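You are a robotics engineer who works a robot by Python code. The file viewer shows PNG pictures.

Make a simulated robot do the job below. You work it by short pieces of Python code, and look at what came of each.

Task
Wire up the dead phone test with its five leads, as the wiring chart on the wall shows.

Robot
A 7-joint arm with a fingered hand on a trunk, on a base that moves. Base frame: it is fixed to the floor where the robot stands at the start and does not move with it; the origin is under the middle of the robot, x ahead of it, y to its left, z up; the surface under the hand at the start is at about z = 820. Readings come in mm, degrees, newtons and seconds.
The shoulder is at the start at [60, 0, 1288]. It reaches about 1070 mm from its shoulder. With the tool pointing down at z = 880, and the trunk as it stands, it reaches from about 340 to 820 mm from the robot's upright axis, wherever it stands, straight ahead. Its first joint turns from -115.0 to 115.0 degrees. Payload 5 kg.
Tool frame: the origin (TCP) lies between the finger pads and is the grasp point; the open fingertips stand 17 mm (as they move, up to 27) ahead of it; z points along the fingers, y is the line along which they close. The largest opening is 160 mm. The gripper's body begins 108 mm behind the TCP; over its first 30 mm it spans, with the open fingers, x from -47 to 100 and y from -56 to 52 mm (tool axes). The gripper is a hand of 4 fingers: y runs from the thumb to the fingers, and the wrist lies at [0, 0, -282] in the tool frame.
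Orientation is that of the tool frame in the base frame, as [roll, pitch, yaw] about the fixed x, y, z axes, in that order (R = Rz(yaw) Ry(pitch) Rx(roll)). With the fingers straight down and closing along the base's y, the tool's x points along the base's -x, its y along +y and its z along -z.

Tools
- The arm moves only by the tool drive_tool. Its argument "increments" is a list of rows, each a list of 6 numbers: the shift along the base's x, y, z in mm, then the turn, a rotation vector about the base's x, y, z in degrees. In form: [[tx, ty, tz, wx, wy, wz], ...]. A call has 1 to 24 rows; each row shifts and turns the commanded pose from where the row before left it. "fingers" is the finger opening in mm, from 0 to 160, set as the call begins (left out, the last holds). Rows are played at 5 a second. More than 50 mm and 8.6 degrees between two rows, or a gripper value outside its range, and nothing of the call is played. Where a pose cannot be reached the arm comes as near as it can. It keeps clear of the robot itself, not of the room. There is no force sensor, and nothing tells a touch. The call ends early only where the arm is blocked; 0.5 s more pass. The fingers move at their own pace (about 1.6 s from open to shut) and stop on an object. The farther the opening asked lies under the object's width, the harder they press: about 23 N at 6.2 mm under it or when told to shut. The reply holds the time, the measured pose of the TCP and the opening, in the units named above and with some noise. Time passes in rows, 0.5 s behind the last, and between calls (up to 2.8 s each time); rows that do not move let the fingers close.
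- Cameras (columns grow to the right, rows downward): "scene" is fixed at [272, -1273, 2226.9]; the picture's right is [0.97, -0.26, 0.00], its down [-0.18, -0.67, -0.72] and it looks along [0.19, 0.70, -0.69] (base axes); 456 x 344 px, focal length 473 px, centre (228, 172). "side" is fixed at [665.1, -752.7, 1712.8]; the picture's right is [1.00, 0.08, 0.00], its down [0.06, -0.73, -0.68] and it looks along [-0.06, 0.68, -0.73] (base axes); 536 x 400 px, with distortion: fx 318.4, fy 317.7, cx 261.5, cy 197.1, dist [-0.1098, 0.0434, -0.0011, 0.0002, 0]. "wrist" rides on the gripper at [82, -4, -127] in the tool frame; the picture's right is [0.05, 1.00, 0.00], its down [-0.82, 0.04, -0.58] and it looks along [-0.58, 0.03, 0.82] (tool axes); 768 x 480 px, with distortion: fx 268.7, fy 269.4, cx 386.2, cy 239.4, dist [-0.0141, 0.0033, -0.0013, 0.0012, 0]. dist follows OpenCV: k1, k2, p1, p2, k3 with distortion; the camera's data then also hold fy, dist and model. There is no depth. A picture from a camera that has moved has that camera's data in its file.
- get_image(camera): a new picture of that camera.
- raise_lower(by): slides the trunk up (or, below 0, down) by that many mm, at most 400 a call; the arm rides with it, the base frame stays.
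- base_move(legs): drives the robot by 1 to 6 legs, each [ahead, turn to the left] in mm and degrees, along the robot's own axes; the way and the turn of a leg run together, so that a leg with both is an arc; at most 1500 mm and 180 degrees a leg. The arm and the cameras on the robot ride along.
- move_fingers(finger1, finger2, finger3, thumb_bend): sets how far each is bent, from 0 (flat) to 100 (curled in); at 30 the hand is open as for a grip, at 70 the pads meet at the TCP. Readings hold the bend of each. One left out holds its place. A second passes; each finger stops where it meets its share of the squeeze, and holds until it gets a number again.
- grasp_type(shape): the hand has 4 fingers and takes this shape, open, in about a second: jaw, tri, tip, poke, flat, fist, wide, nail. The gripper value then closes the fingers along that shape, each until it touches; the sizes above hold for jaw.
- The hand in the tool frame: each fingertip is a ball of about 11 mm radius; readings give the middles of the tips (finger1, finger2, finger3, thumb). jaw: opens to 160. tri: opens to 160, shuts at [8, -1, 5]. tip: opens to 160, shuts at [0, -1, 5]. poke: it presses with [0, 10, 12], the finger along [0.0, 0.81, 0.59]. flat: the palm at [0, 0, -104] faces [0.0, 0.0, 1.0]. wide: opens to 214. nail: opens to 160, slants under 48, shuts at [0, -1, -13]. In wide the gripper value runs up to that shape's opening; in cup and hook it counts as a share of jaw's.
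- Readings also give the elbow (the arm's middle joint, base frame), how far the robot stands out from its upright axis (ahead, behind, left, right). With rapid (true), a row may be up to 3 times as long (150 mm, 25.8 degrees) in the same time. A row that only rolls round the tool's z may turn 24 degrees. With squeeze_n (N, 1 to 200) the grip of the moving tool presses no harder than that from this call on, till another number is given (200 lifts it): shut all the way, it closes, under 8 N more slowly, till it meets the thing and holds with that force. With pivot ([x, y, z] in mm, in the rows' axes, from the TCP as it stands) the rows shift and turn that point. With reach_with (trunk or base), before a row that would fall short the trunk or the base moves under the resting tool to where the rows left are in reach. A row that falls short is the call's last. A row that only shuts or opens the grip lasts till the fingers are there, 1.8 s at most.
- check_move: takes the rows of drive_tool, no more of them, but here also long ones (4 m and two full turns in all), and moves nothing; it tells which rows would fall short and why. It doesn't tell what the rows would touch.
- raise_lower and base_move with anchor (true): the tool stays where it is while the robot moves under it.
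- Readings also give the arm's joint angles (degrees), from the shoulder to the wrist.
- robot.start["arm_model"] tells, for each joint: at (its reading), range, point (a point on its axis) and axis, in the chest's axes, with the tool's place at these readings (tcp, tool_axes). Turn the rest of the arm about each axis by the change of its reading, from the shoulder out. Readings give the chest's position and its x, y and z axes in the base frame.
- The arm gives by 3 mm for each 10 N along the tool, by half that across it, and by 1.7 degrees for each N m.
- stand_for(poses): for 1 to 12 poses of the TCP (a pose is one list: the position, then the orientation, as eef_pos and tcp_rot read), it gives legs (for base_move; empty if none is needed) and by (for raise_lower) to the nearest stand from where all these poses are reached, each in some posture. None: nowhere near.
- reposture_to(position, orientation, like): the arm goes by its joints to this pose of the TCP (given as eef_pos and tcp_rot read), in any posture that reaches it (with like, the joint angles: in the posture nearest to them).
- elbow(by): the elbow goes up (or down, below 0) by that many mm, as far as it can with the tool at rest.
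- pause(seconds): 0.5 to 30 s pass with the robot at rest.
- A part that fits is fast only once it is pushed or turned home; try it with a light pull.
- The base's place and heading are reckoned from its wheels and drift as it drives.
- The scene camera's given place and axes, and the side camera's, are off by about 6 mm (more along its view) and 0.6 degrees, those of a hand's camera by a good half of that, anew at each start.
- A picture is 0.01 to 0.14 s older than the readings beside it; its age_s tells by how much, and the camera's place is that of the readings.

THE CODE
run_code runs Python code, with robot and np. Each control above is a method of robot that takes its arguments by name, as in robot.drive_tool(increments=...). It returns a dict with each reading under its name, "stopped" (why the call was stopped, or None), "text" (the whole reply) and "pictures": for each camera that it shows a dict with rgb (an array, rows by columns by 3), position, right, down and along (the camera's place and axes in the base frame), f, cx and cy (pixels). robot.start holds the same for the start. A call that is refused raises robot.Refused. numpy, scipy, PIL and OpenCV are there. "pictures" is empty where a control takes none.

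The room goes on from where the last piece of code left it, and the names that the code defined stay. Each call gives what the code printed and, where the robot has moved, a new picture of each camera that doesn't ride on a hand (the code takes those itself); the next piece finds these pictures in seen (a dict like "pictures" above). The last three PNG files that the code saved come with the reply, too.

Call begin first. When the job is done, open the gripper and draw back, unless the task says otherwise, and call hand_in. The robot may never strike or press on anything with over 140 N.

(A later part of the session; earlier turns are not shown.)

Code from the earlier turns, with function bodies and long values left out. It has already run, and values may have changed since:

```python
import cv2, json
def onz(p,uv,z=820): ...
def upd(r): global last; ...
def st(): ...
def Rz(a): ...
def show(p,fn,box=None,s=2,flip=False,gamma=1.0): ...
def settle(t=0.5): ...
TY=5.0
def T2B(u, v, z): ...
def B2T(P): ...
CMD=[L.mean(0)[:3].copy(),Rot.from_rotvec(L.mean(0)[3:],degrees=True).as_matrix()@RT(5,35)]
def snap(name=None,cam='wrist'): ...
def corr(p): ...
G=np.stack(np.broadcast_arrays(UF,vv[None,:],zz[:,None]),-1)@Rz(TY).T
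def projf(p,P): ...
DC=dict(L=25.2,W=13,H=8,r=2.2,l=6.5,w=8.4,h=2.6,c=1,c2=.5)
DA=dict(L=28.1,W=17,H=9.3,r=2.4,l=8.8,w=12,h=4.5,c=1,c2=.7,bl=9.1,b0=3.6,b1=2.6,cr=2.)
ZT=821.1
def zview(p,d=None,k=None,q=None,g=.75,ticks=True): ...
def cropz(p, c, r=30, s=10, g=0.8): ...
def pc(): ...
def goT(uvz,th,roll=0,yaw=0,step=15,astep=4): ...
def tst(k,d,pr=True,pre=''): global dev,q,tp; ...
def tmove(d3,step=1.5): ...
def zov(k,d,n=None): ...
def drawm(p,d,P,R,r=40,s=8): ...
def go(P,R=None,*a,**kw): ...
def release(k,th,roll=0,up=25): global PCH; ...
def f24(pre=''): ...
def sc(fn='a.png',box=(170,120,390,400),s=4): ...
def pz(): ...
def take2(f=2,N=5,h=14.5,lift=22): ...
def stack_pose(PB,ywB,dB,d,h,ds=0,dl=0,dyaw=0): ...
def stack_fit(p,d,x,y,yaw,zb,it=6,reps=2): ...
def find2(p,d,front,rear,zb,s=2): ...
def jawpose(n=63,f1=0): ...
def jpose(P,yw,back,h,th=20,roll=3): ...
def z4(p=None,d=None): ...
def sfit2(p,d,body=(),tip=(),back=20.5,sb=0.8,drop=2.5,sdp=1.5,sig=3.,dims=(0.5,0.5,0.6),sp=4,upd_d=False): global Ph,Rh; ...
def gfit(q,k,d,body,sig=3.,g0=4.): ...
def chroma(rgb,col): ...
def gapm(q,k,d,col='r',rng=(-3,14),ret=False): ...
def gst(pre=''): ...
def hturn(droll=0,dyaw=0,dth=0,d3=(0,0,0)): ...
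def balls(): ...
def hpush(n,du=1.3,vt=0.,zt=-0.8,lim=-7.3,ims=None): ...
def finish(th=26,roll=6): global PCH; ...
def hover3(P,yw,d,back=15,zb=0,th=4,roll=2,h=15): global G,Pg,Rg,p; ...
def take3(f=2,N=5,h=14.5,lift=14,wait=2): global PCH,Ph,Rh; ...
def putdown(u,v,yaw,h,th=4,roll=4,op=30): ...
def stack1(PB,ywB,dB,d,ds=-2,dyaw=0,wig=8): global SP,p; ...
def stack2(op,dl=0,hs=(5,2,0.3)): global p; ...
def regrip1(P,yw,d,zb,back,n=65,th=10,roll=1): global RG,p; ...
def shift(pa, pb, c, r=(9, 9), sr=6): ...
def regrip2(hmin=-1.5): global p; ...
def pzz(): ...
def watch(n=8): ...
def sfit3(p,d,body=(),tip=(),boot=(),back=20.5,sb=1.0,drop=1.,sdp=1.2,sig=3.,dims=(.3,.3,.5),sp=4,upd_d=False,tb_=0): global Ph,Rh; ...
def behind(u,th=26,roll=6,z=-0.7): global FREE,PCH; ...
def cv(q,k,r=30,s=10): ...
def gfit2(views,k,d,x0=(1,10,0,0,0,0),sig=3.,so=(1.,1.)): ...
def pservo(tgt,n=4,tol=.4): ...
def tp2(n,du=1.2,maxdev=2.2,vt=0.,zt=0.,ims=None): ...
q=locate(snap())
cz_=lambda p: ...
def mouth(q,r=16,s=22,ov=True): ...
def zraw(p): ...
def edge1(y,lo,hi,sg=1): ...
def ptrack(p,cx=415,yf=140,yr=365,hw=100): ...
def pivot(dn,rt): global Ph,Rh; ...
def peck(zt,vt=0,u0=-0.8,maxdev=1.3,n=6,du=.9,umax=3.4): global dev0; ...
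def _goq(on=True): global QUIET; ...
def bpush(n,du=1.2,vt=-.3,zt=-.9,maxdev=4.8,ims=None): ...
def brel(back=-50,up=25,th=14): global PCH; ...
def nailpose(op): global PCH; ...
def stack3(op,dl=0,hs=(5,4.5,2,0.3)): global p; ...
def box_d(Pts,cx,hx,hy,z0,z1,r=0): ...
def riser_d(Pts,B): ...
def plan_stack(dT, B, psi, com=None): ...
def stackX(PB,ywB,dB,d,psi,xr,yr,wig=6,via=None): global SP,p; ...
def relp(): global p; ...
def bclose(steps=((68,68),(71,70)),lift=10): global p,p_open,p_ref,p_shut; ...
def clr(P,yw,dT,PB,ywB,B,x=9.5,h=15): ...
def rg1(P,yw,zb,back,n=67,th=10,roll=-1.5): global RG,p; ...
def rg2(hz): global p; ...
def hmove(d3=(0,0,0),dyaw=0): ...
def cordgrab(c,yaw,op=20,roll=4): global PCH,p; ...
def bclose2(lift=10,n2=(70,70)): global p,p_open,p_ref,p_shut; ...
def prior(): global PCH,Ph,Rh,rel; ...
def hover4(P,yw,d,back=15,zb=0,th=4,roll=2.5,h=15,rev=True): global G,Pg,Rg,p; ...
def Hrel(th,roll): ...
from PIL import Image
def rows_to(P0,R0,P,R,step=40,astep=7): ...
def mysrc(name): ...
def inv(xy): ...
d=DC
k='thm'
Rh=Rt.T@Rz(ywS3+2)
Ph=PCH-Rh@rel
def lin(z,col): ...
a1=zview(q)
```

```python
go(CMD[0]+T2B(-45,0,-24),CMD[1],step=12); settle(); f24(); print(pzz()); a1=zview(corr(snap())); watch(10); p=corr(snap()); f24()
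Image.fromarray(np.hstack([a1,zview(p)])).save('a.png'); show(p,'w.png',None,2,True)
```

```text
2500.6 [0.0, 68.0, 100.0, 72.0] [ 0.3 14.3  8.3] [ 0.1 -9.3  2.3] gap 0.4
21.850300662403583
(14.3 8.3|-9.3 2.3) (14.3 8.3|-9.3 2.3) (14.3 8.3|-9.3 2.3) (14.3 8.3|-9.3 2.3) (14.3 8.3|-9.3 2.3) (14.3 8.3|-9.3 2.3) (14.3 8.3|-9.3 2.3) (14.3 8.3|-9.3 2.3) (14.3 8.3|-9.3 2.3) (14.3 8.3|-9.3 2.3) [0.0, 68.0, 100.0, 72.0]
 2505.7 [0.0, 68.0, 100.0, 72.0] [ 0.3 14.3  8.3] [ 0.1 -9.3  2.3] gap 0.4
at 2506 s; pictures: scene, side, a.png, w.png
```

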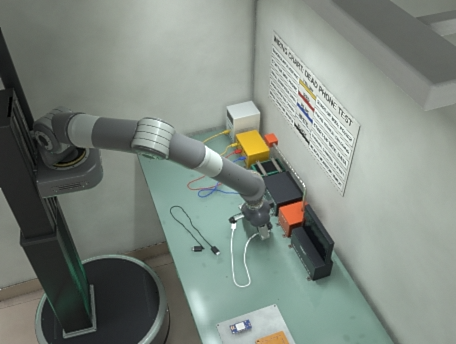

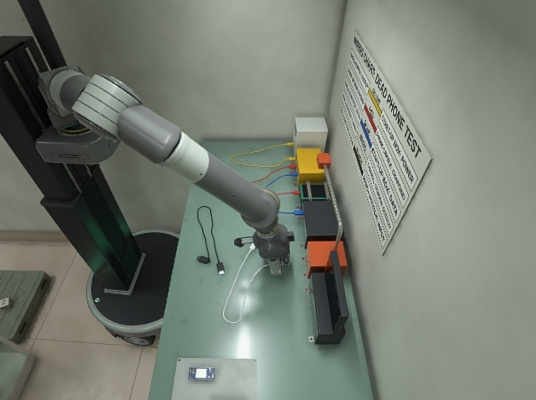

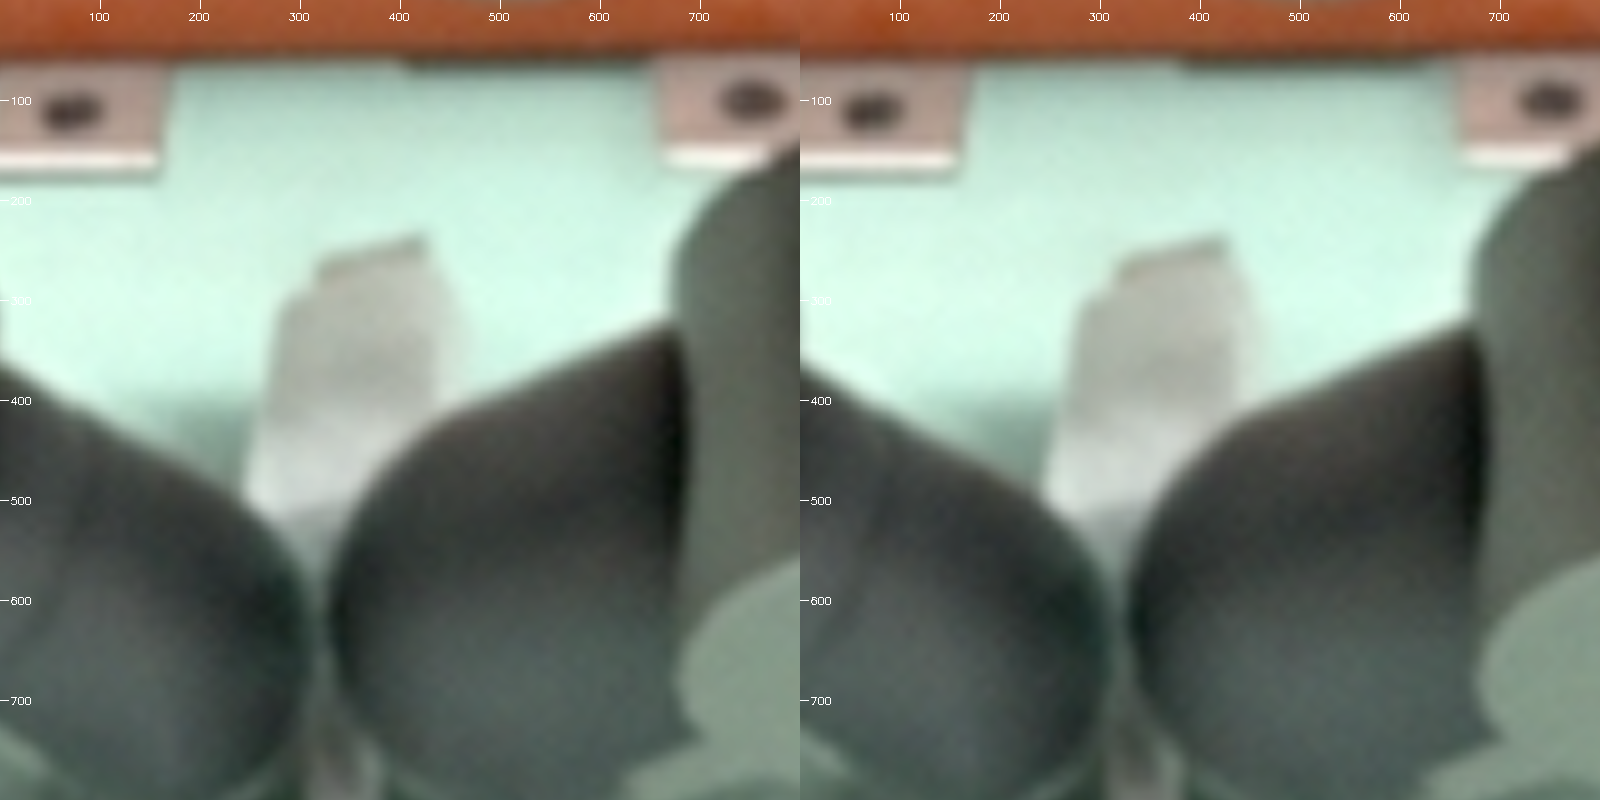

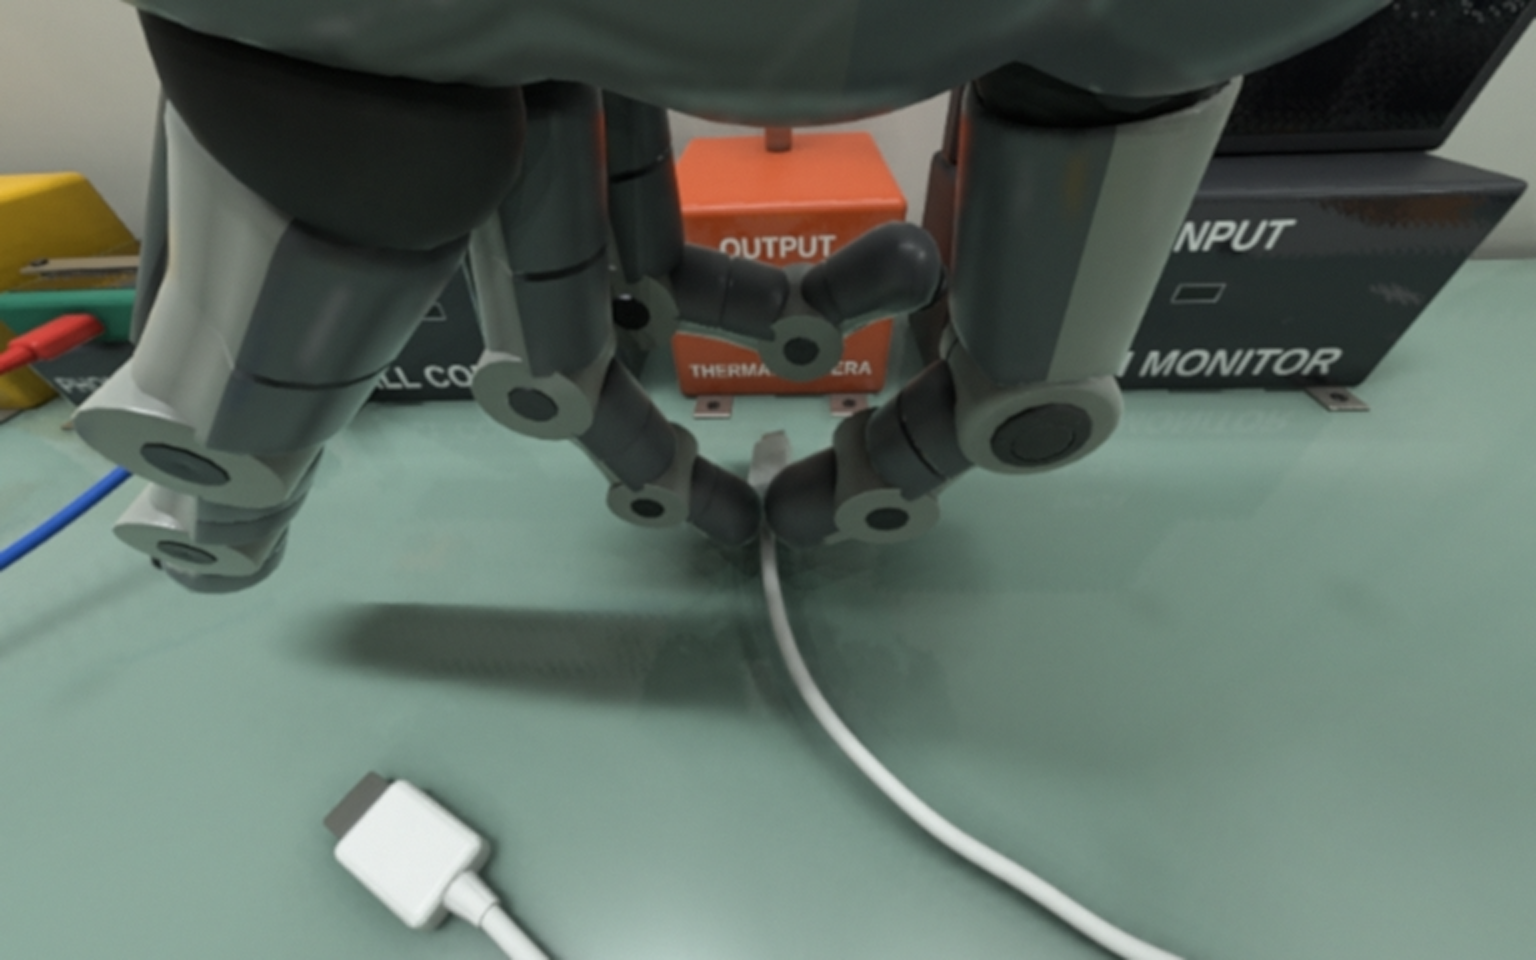

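```python
PCH=pc()
goT((635,-295,850),10,0,20,step=8,astep=3); goT((605,-320,845),5,4,45,step=8,astep=3); goT((615,-308,ZT+18),3,5,52,step=4,astep=3); settle(); e=pzz()-18; print(e)
goT((615,-308,ZT+14.3-np.clip(e,-3,3)),3,5,52,step=1); settle(); print(pzz()); f24(); a1=z4()
upd(robot.move_fingers(finger2=66,thumb_bend=66)); f24(); a2=z4()
upd(robot.move_fingers(finger2=62,thumb_bend=62)); f24(); a3=z4()
go(CMD[0]+[0,0,35],CMD[1],step=6); settle(); p=corr(snap()); show(p,'w.png',None,2,True); Image.fromarray(np.hstack([a1,a2,a3])).save('a.png'); st()
```

```text
1.655873213912173
13.255873213912082
 2514.1 [0.0, 68.0, 100.0, 73.0] [ 0.3 14.3  8.3] [ 0.1 -9.3  2.3] gap 0.4
 2515.3 [0.0, 66.0, 100.0, 66.0] [-0.1 18.8  8.1] [ -0.4 -19.1   3.7] gap 14.2
 2516.6 [0.0, 62.0, 100.0, 66.0] [-0.4 26.8  6.5] [ -0.2 -26.    7.5] gap 28.8
t 2518.8 pos [646.7, -254.6, 874.6] rot [174.4, 2.8, -122.8] w 144.8 J [48.3, 73.7, 40.9, 71.9, -63.3, 65.6, -166.0] elb [333.8, -265.6, 1370.8] chest [0.5, -0.7, 1292.0]
at 2519 s; pictures: scene, side, w.png, a.png
```

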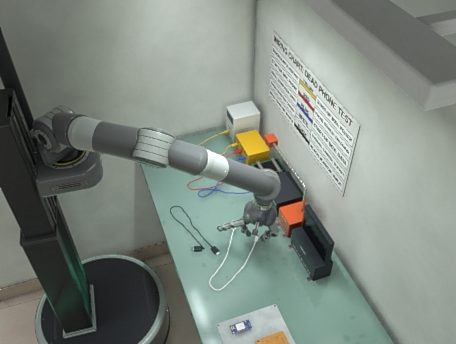

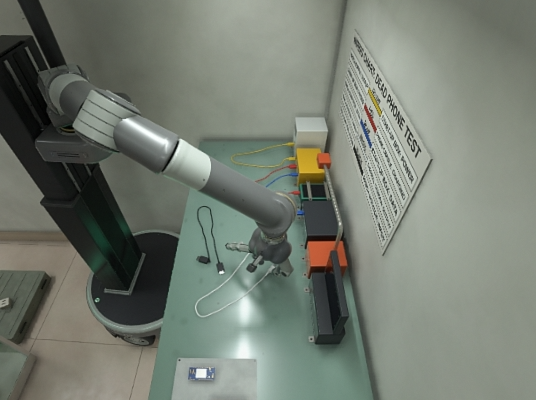

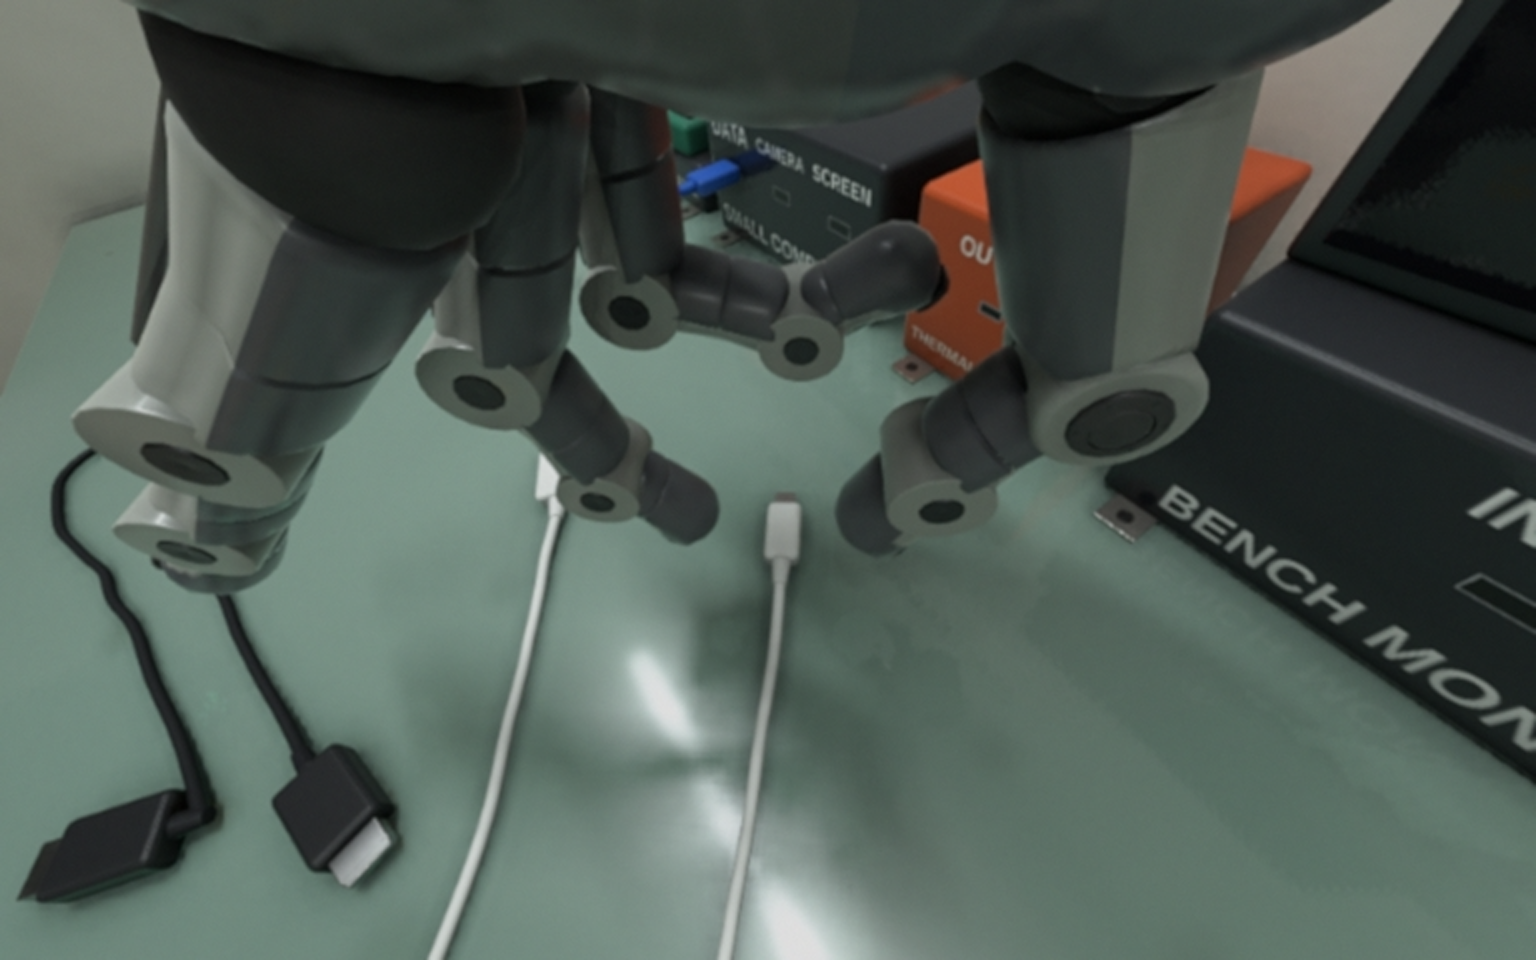

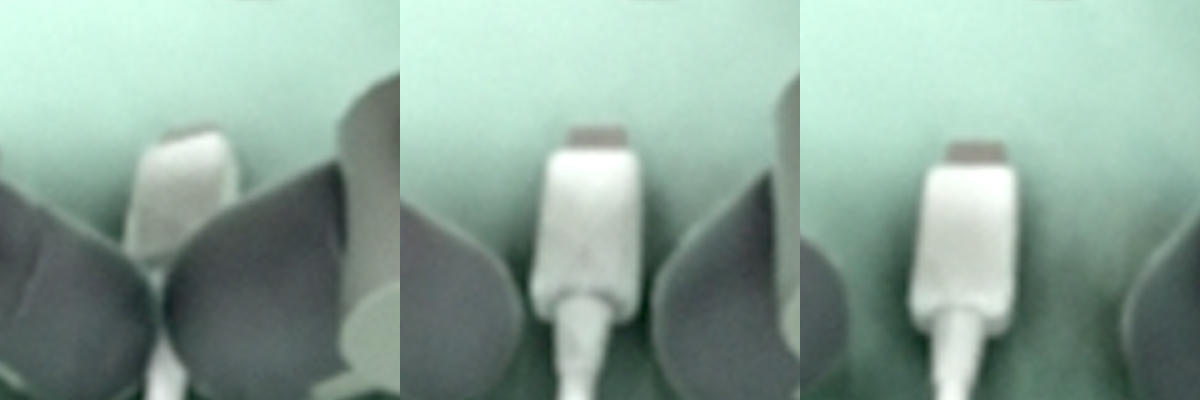

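```python
ZC=np.array([378,236])
PC_,ywC_=find2(p,DC,(784,501),(782,557),0); print(np.array(B2T(PC_)).round(1),ywC_-TY)
go(CMD[0]+[0,0,15],CMD[1],step=8); nailpose(21)
hover3(PC_,ywC_,DC,12.5,0,roll=2.5)
```

```text
click [ 662.9 -225.3  828.7] 57.1 len 24.8
plug [ 663.25 -224.62  824.7 ] yaw 55.7 e 2.2
[ 641.1 -281.6  824.7] 50.732733616476
  z [646.9, -256.3, 890.9] w 20.5 [1.0, 70.0, 2.0, 55.0] [[30.4, 123.0, -14.6], [0.0, 22.0, -12.0], [-29.7, 123.1, -12.9], [0.6, -23.0, -13.5]]
seen [ 641.3 -281.4  824.7] 50.6 e 3.3 shift [0.1 0.2 0. ] off [3.8 0.4 3. ]
t 2528.1 pos [662.3, -233.1, 835.2] rot [177.2, 3.5, -124.1] w 20.5 J [45.9, 76.8, 39.6, 71.8, -63.7, 58.5, -159.3] elb [342.1, -258.3, 1348.0] chest [0.5, -0.6, 1292.0]
at 2528 s; pictures: scene, side, b.png
```

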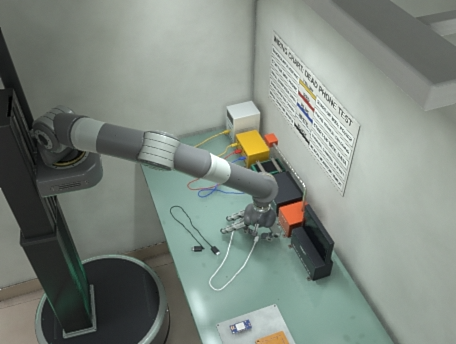

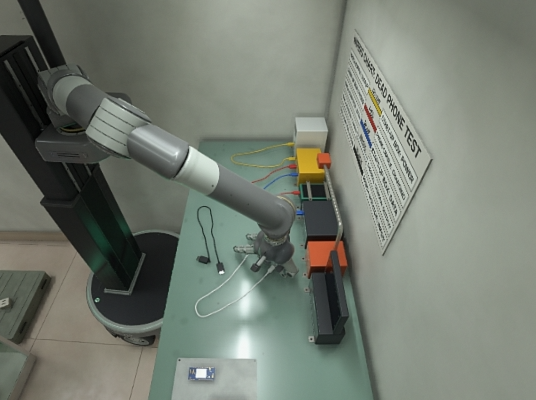

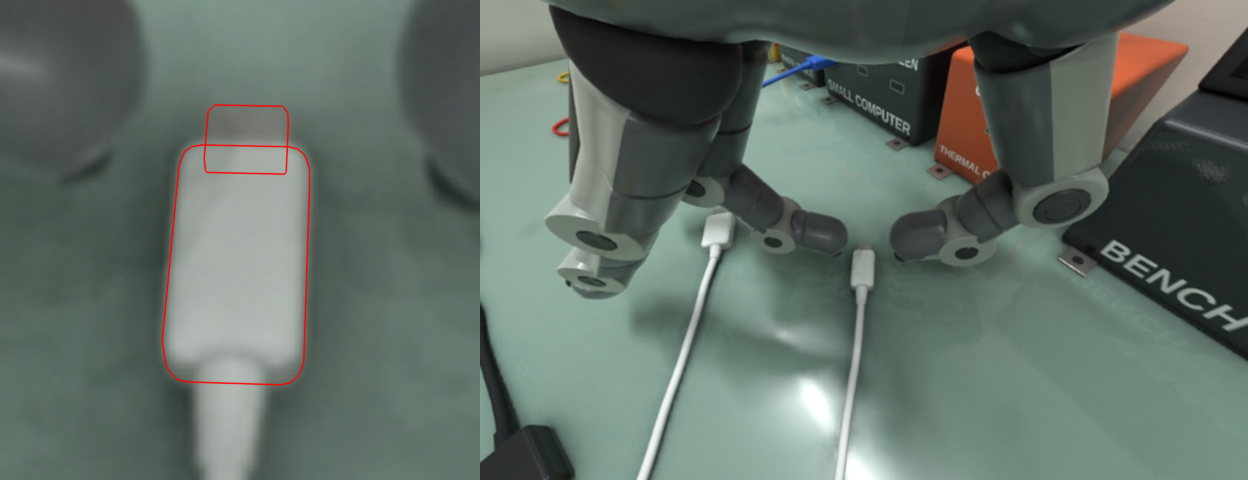

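```python
PA2,ywA2=find2(p,DA,((722-480)*2,212*2),((716-480)*2,246*2),0); print(np.array(B2T(PA2)).round(1),ywA2-TY)
Rw=Rz(G['yaw']); c_=G['P']-Rw[:,0]*12.5
print('A shoulder rel pinch',(Rw.T@(PA2-c_)).round(1),'A rear',(Rw.T@(PA2-Rz(ywA2)[:,0]*28-c_)).round(1))
Image.fromarray(drawm(p,DA,PA2,Rz(ywA2),r=40,s=6)).save('a.png')
```

```text
click [ 595.7 -145.1  829.7] 70.6 len 30.9
plug [ 594.38 -143.35  825.2 ] yaw 67.8 e 8.8
[ 579.6 -194.6  825.2] 62.84401145092869
A shoulder rel pinch [ 40.4 102.8   0.5] A rear [13.  96.8  0.5]
at 2528 s; pictures: a.png
```

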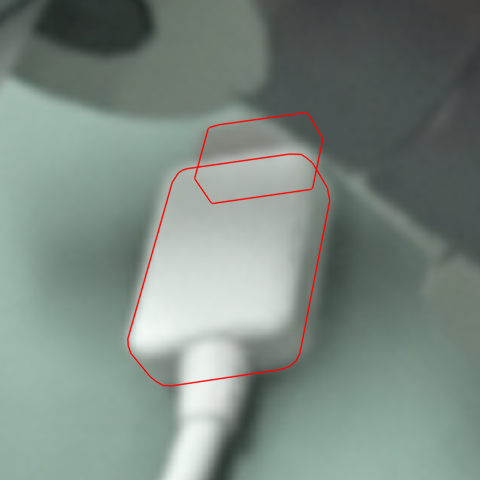

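```python
hover4(G['P'],G['yaw'],DC,12.5,0,roll=4.2,rev=False)
take3(0,5,14); Ph-=Rh[:,0]*0.6
p=corr(snap()); show(p,'w.png',None,2,True)
```

```text
seen [ 641.2 -282.5  824.7] 50.7 e 3.0 shift [-0.  -1.1  0. ] off [3.4 0.7 1.9]
t 2530.5 pos [657.2, -233.4, 836.3] rot [175.8, 3.6, -124.1] w 20.5 J [45.8, 76.9, 39.4, 71.1, -62.7, 60.3, -161.0] elb [346.0, -257.7, 1350.9] chest [0.5, -0.6, 1292.0]
tips [array([ 519., -237.,  858.]), array([ 617., -277.,  850.]), array([ 557., -191.,  860.]), array([ 651., -306.,  848.])]
dz 1.2 h 13.8
w 5.4 [10.0, 74.0, 11.0, 59.0]
w 4.5
  z [656.6, -234.0, 837.1] w 4.5 [23.0, 73.0, 22.0, 59.0] [[30.2, 100.1, 2.8], [0.4, 11.9, -10.7], [-30.5, 101.7, 1.8], [0.0, -17.1, -14.0]]
at 2541 s; pictures: scene, side, b.png, a.png, w.png
```

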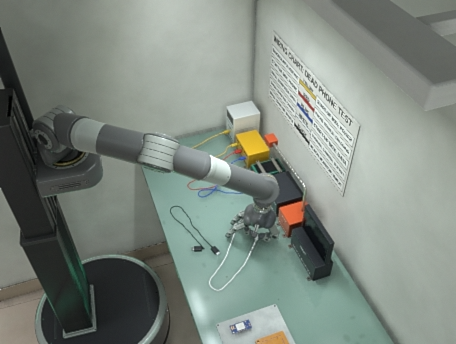

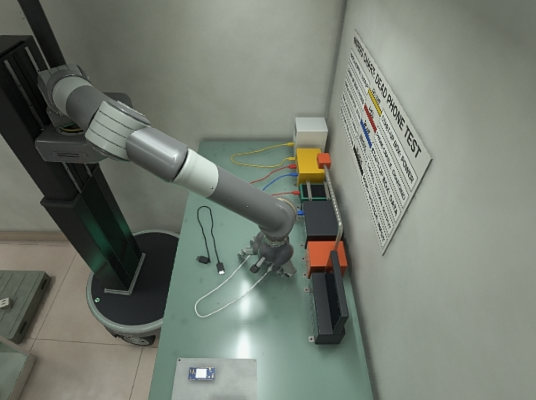

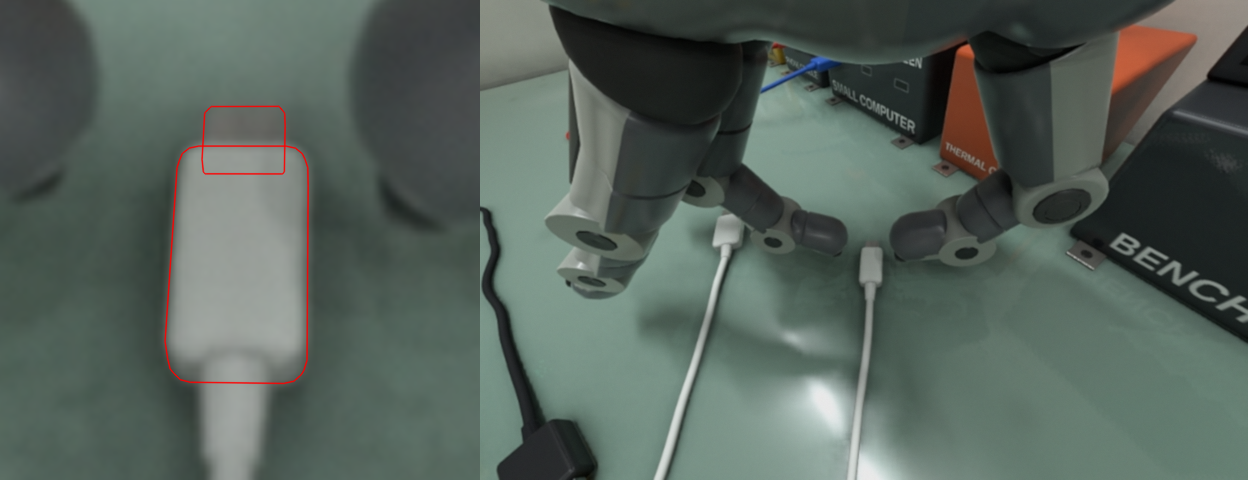

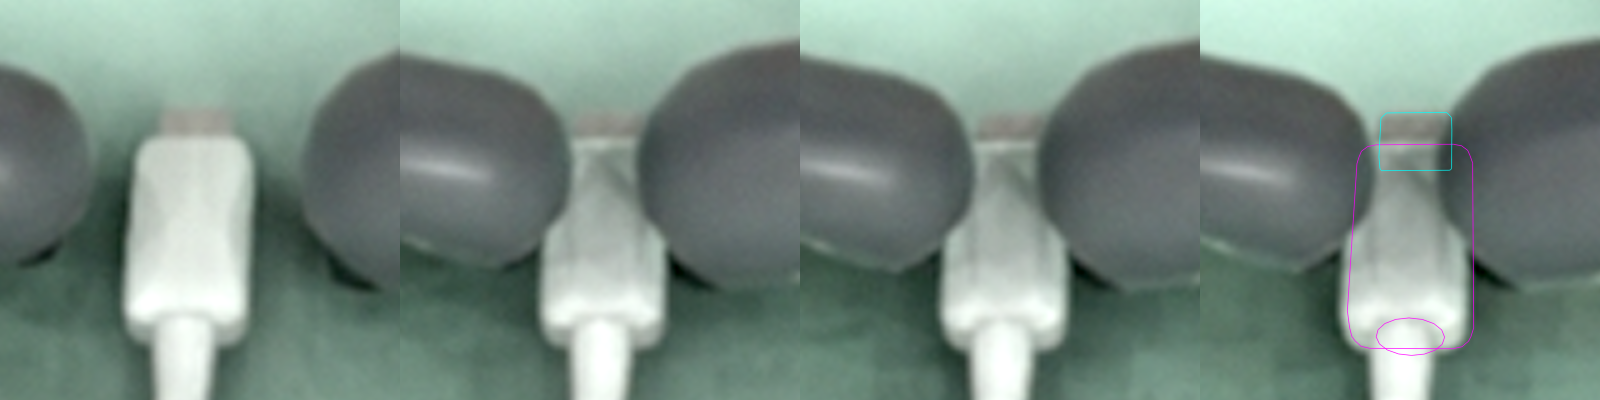

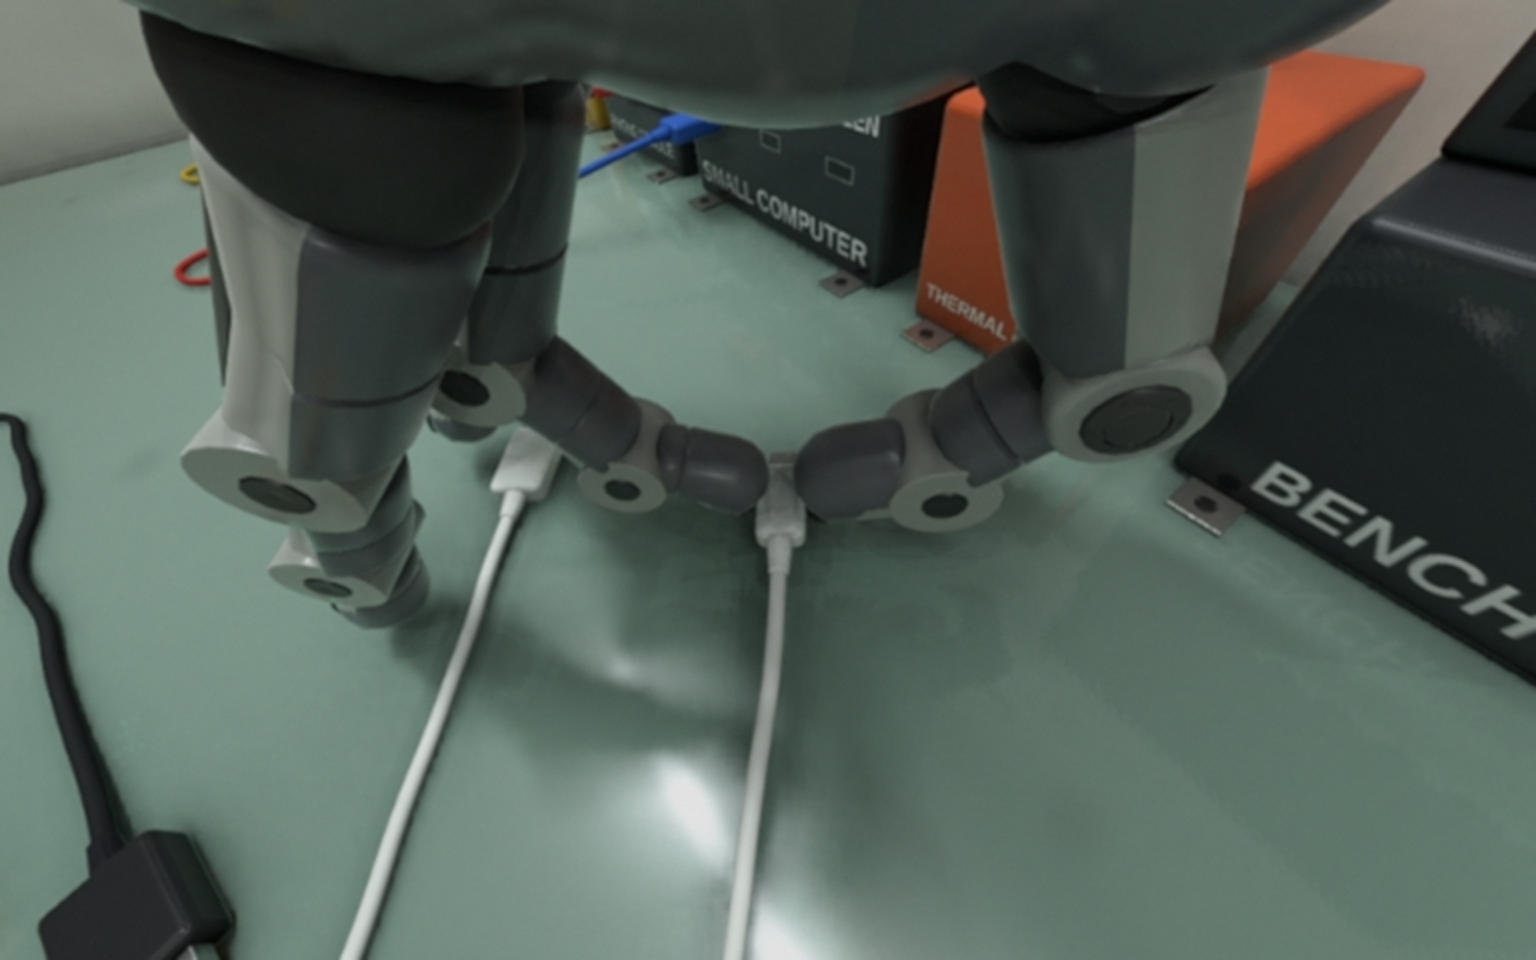

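```python
Ph+=Rh@np.array([.8,.45,0])
hA=ywA2-TY; cA=np.array(B2T(PA2-Rz(ywA2)[:,0]*80))
goT((631,-293,862),4,4.2,52,step=6); goT((cA[0]+8,cA[1]-3,862),4,4.2,hA,step=10,astep=3); settle()
p=corr(snap()); P3,yw3,e=stack_fit(p,DA,PA2[0],PA2[1],ywA2,0,reps=3); print(np.array(B2T(P3)).round(1),yw3-TY,e,P3-PA2)
Image.fromarray(np.hstack([drawm(p,DA,P3,Rz(yw3),r=30,s=8),z4(p,d)[:400].repeat(1,0) if False else cv2.resize(z4(p,d),(480,480))])).save('a.png')
stackX(P3,yw3,DA,DC,0,-32.5,0,wig=10); st()
```

```text
[ 582.7 -193.5  825.2] 49.51723834567153 3.153033538610796 [3.02 1.41 0.  ]
rel [-0.5 -0.6 11.8]
 2548.4 [23.0, 74.0, 22.0, 59.0] [ -0.3  12.  -12.5] [  0.  -16.8 -13.5] gap 4.8
t 2548.4 pos [585.6, -158.0, 844.9] rot [175.4, 3.8, -125.3] w 4.5 J [48.3, 68.6, 39.3, 94.2, -65.7, 48.2, -141.2] elb [326.1, -261.0, 1402.8] chest [0.1, -0.1, 1291.5]
at 2548 s; pictures: scene, side, a.png, b.png
```

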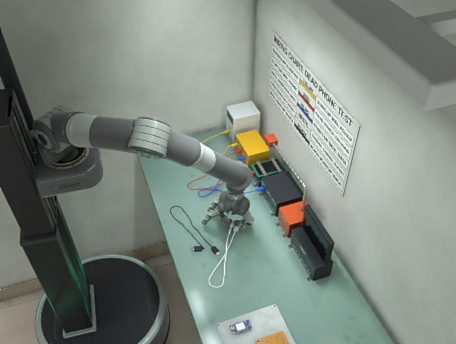

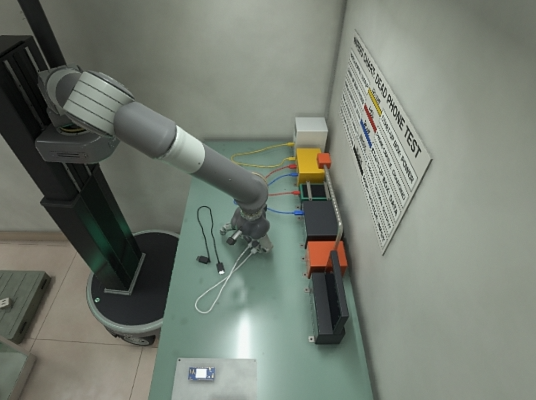

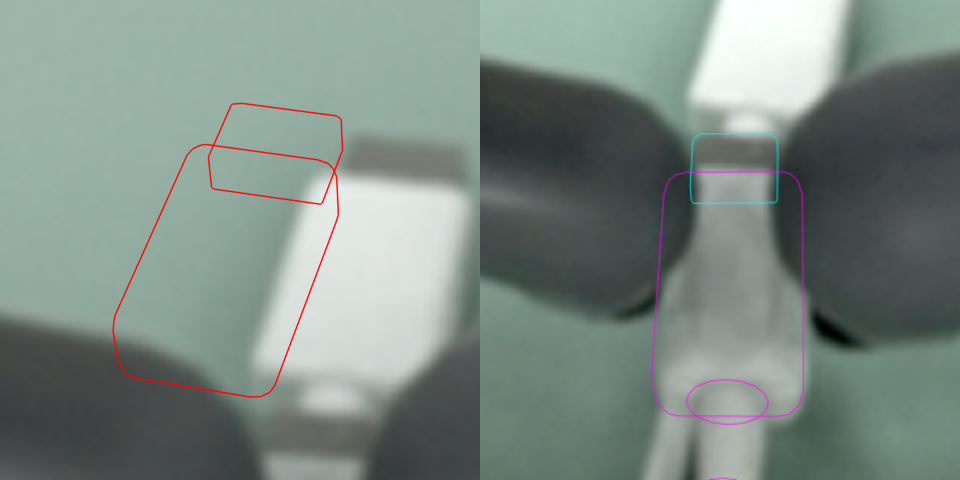

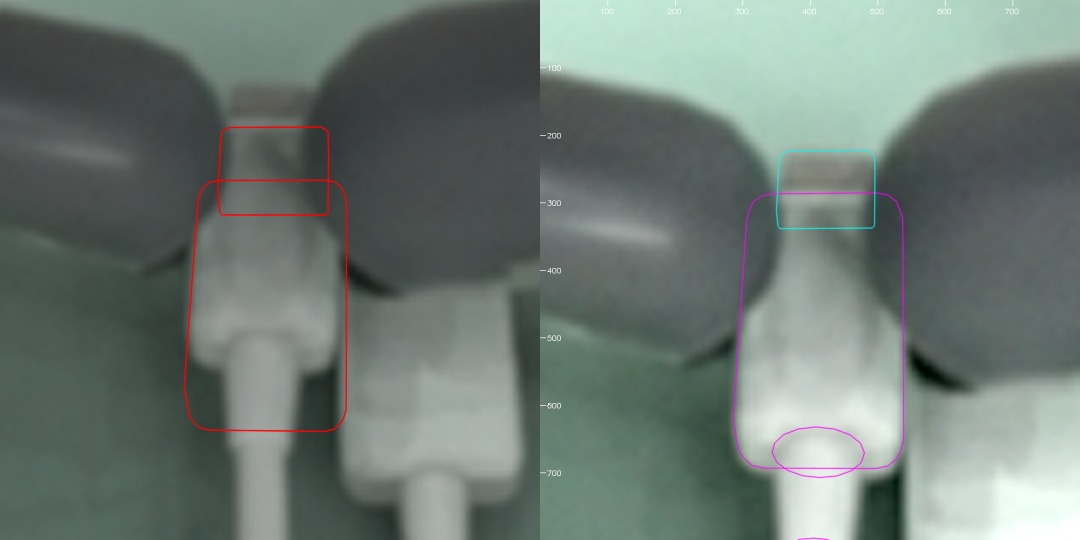

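```python
def cropinv(p,c0,r,s):
    o,f_=cropz(p,c0,r,s); e0_=f_(np.array([[0.,0.],[1.,0.],[0.,1.]])); Aff=np.c_[e0_[1]-e0_[0],e0_[2]-e0_[0]]
    return lambda xy: np.linalg.solve(Aff,np.array(xy,float)-e0_[0])
inv=cropinv(p,projf(p,(P3-Rz(yw3)[:,0]*10)[None])[0],45,6)
Wr=onz(p,inv((433,499)),ZT+.5); a_=onz(p,inv((511,300)),ZT+6); b_=onz(p,inv((523,450)),ZT+6); yw4=np.degrees(np.arctan2(*(a_-b_)[1::-1])); print(yw4-yw3)
P4=Wr+Rz(yw4)[:,0]*28.2
P5,yw5,e=stack_fit(p,DA,P4[0],P4[1],yw4,0,reps=2); print(np.array(B2T(P5)).round(1),yw5-TY,e,P5-P4)
a1=drawm(p,DA,P5,Rz(yw5),r=45,s=6)
Image.fromarray(a1).save('a.png')
```

```text
0.22023209754328832
[ 590.5 -209.   825.2] 50.25449369400133 6.270761435093618 [-0.51  0.    3.6 ]
at 2548 s; pictures: a.png
```

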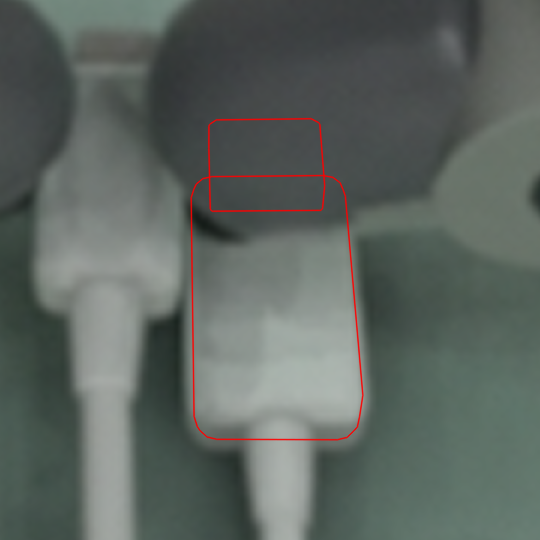

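```python
P5=P5-Rz(yw5)[:,0]*.4
stackX(P5,yw5,DA,DC,0,-32.5,0,wig=0)
inv=cropinv(p,projf(p,(P5-Rz(yw5)[:,0]*10)[None])[0],45,6); show(p,'w.png',None,2,True)
```

```text
rel [-0.2 -0.3 12.6]
 2550.2 [23.0, 74.0, 22.0, 59.0] [ -0.3  12.  -12.5] [  0.  -16.8 -13.5] gap 4.8
at 2550 s; pictures: scene, side, b.png, w.png
```

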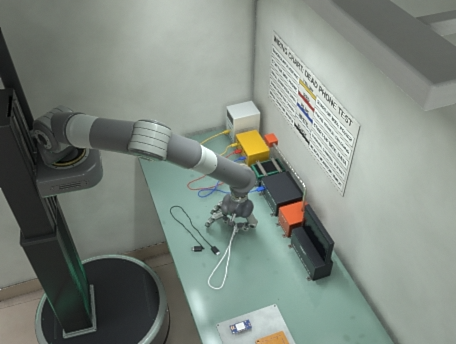

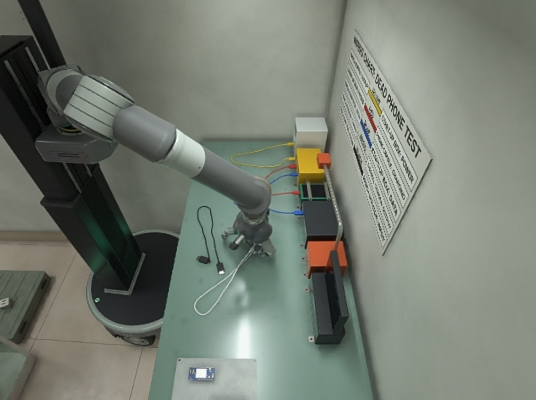

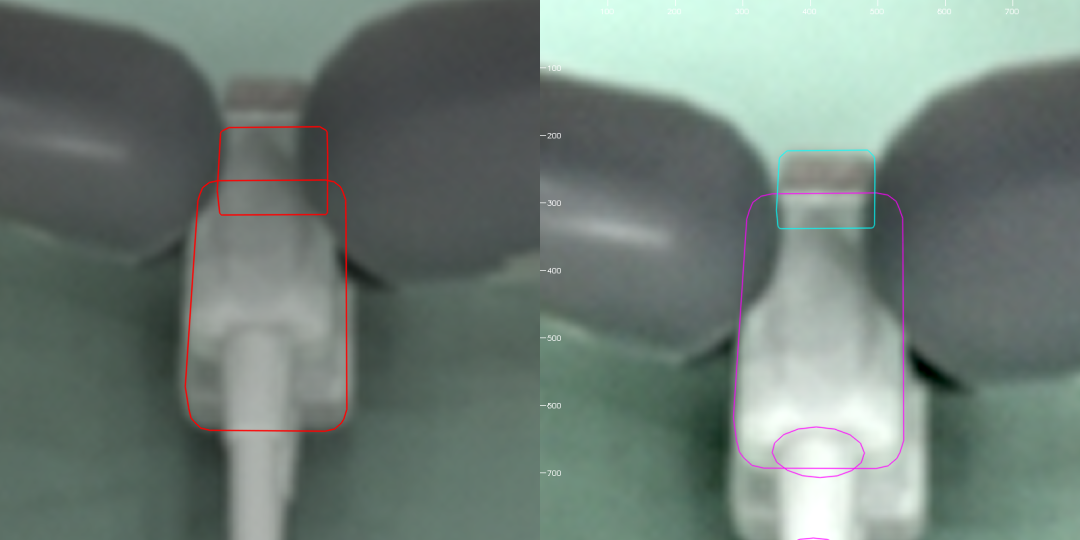

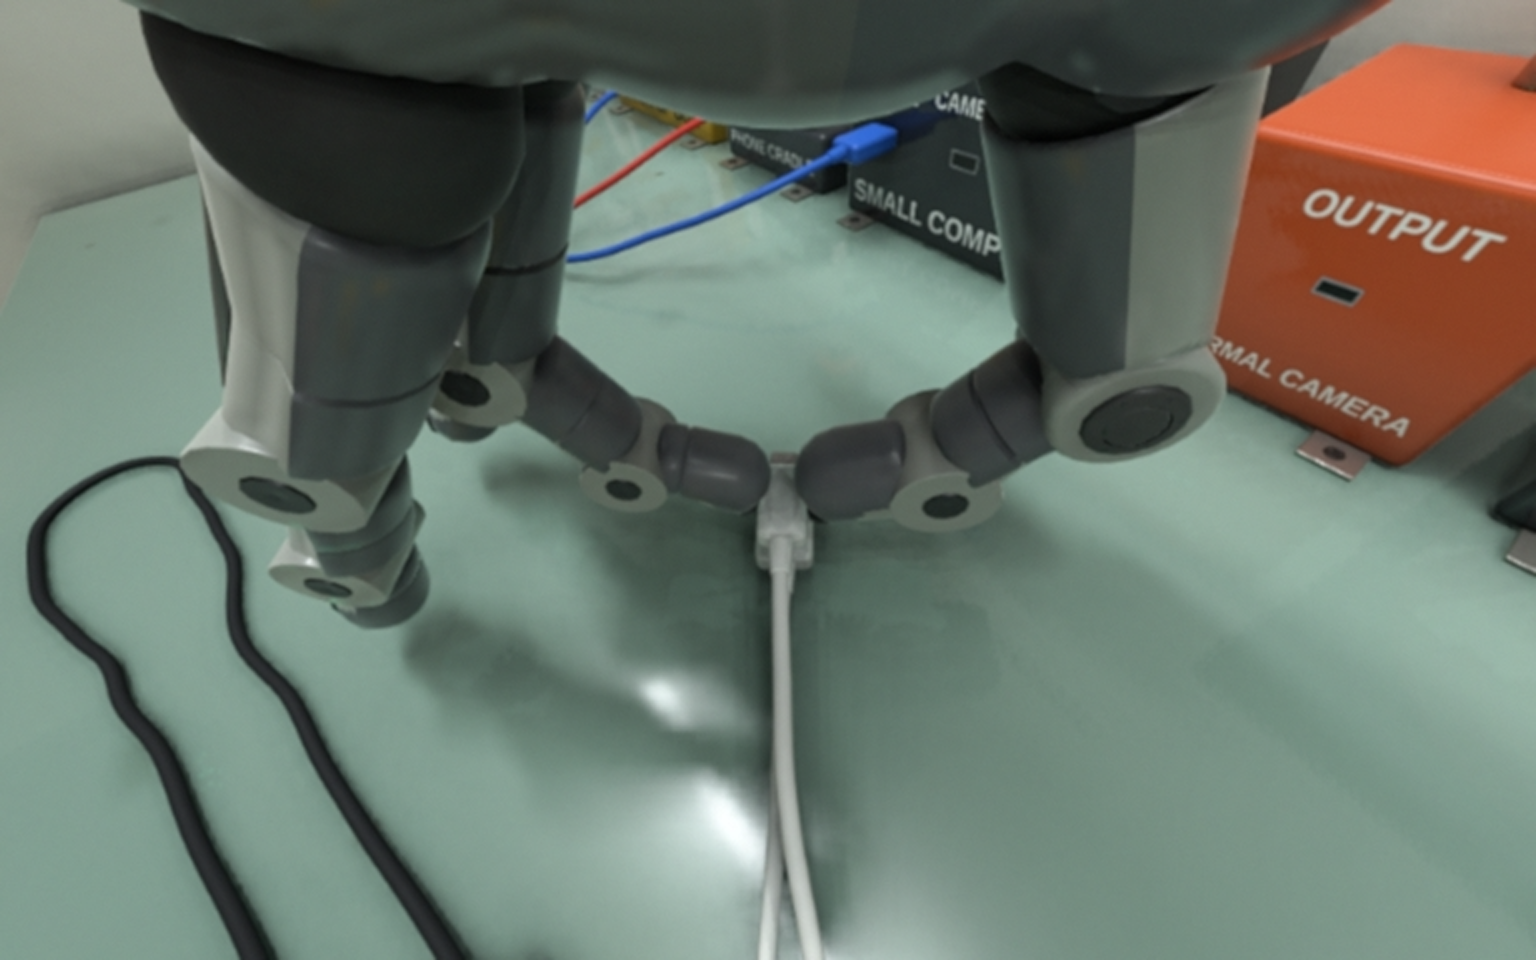

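```python
sh=Rz(yw5)@np.array([0,-.3,0]); SP['Pw']=SP['Pw']+sh; P5=P5+sh
stack3(22,hs=(6,2,0.8))
PS=SP['Pw'].copy(); ywS=yw5
Image.fromarray(np.hstack([drawm(p,DC,PS,Rz(ywS),r=30,s=8),drawm(p,DA,P5,Rz(yw5),r=30,s=8)])).save('b.png')
```

```text
6 [0.6 1.3 4.6] 4.5
2 [0.4 1.5 3. ] 4.4
0.8 [0.7 1.9 2. ] 4.8
at 2556 s; pictures: scene, side, a.png, w.png, b.png
```

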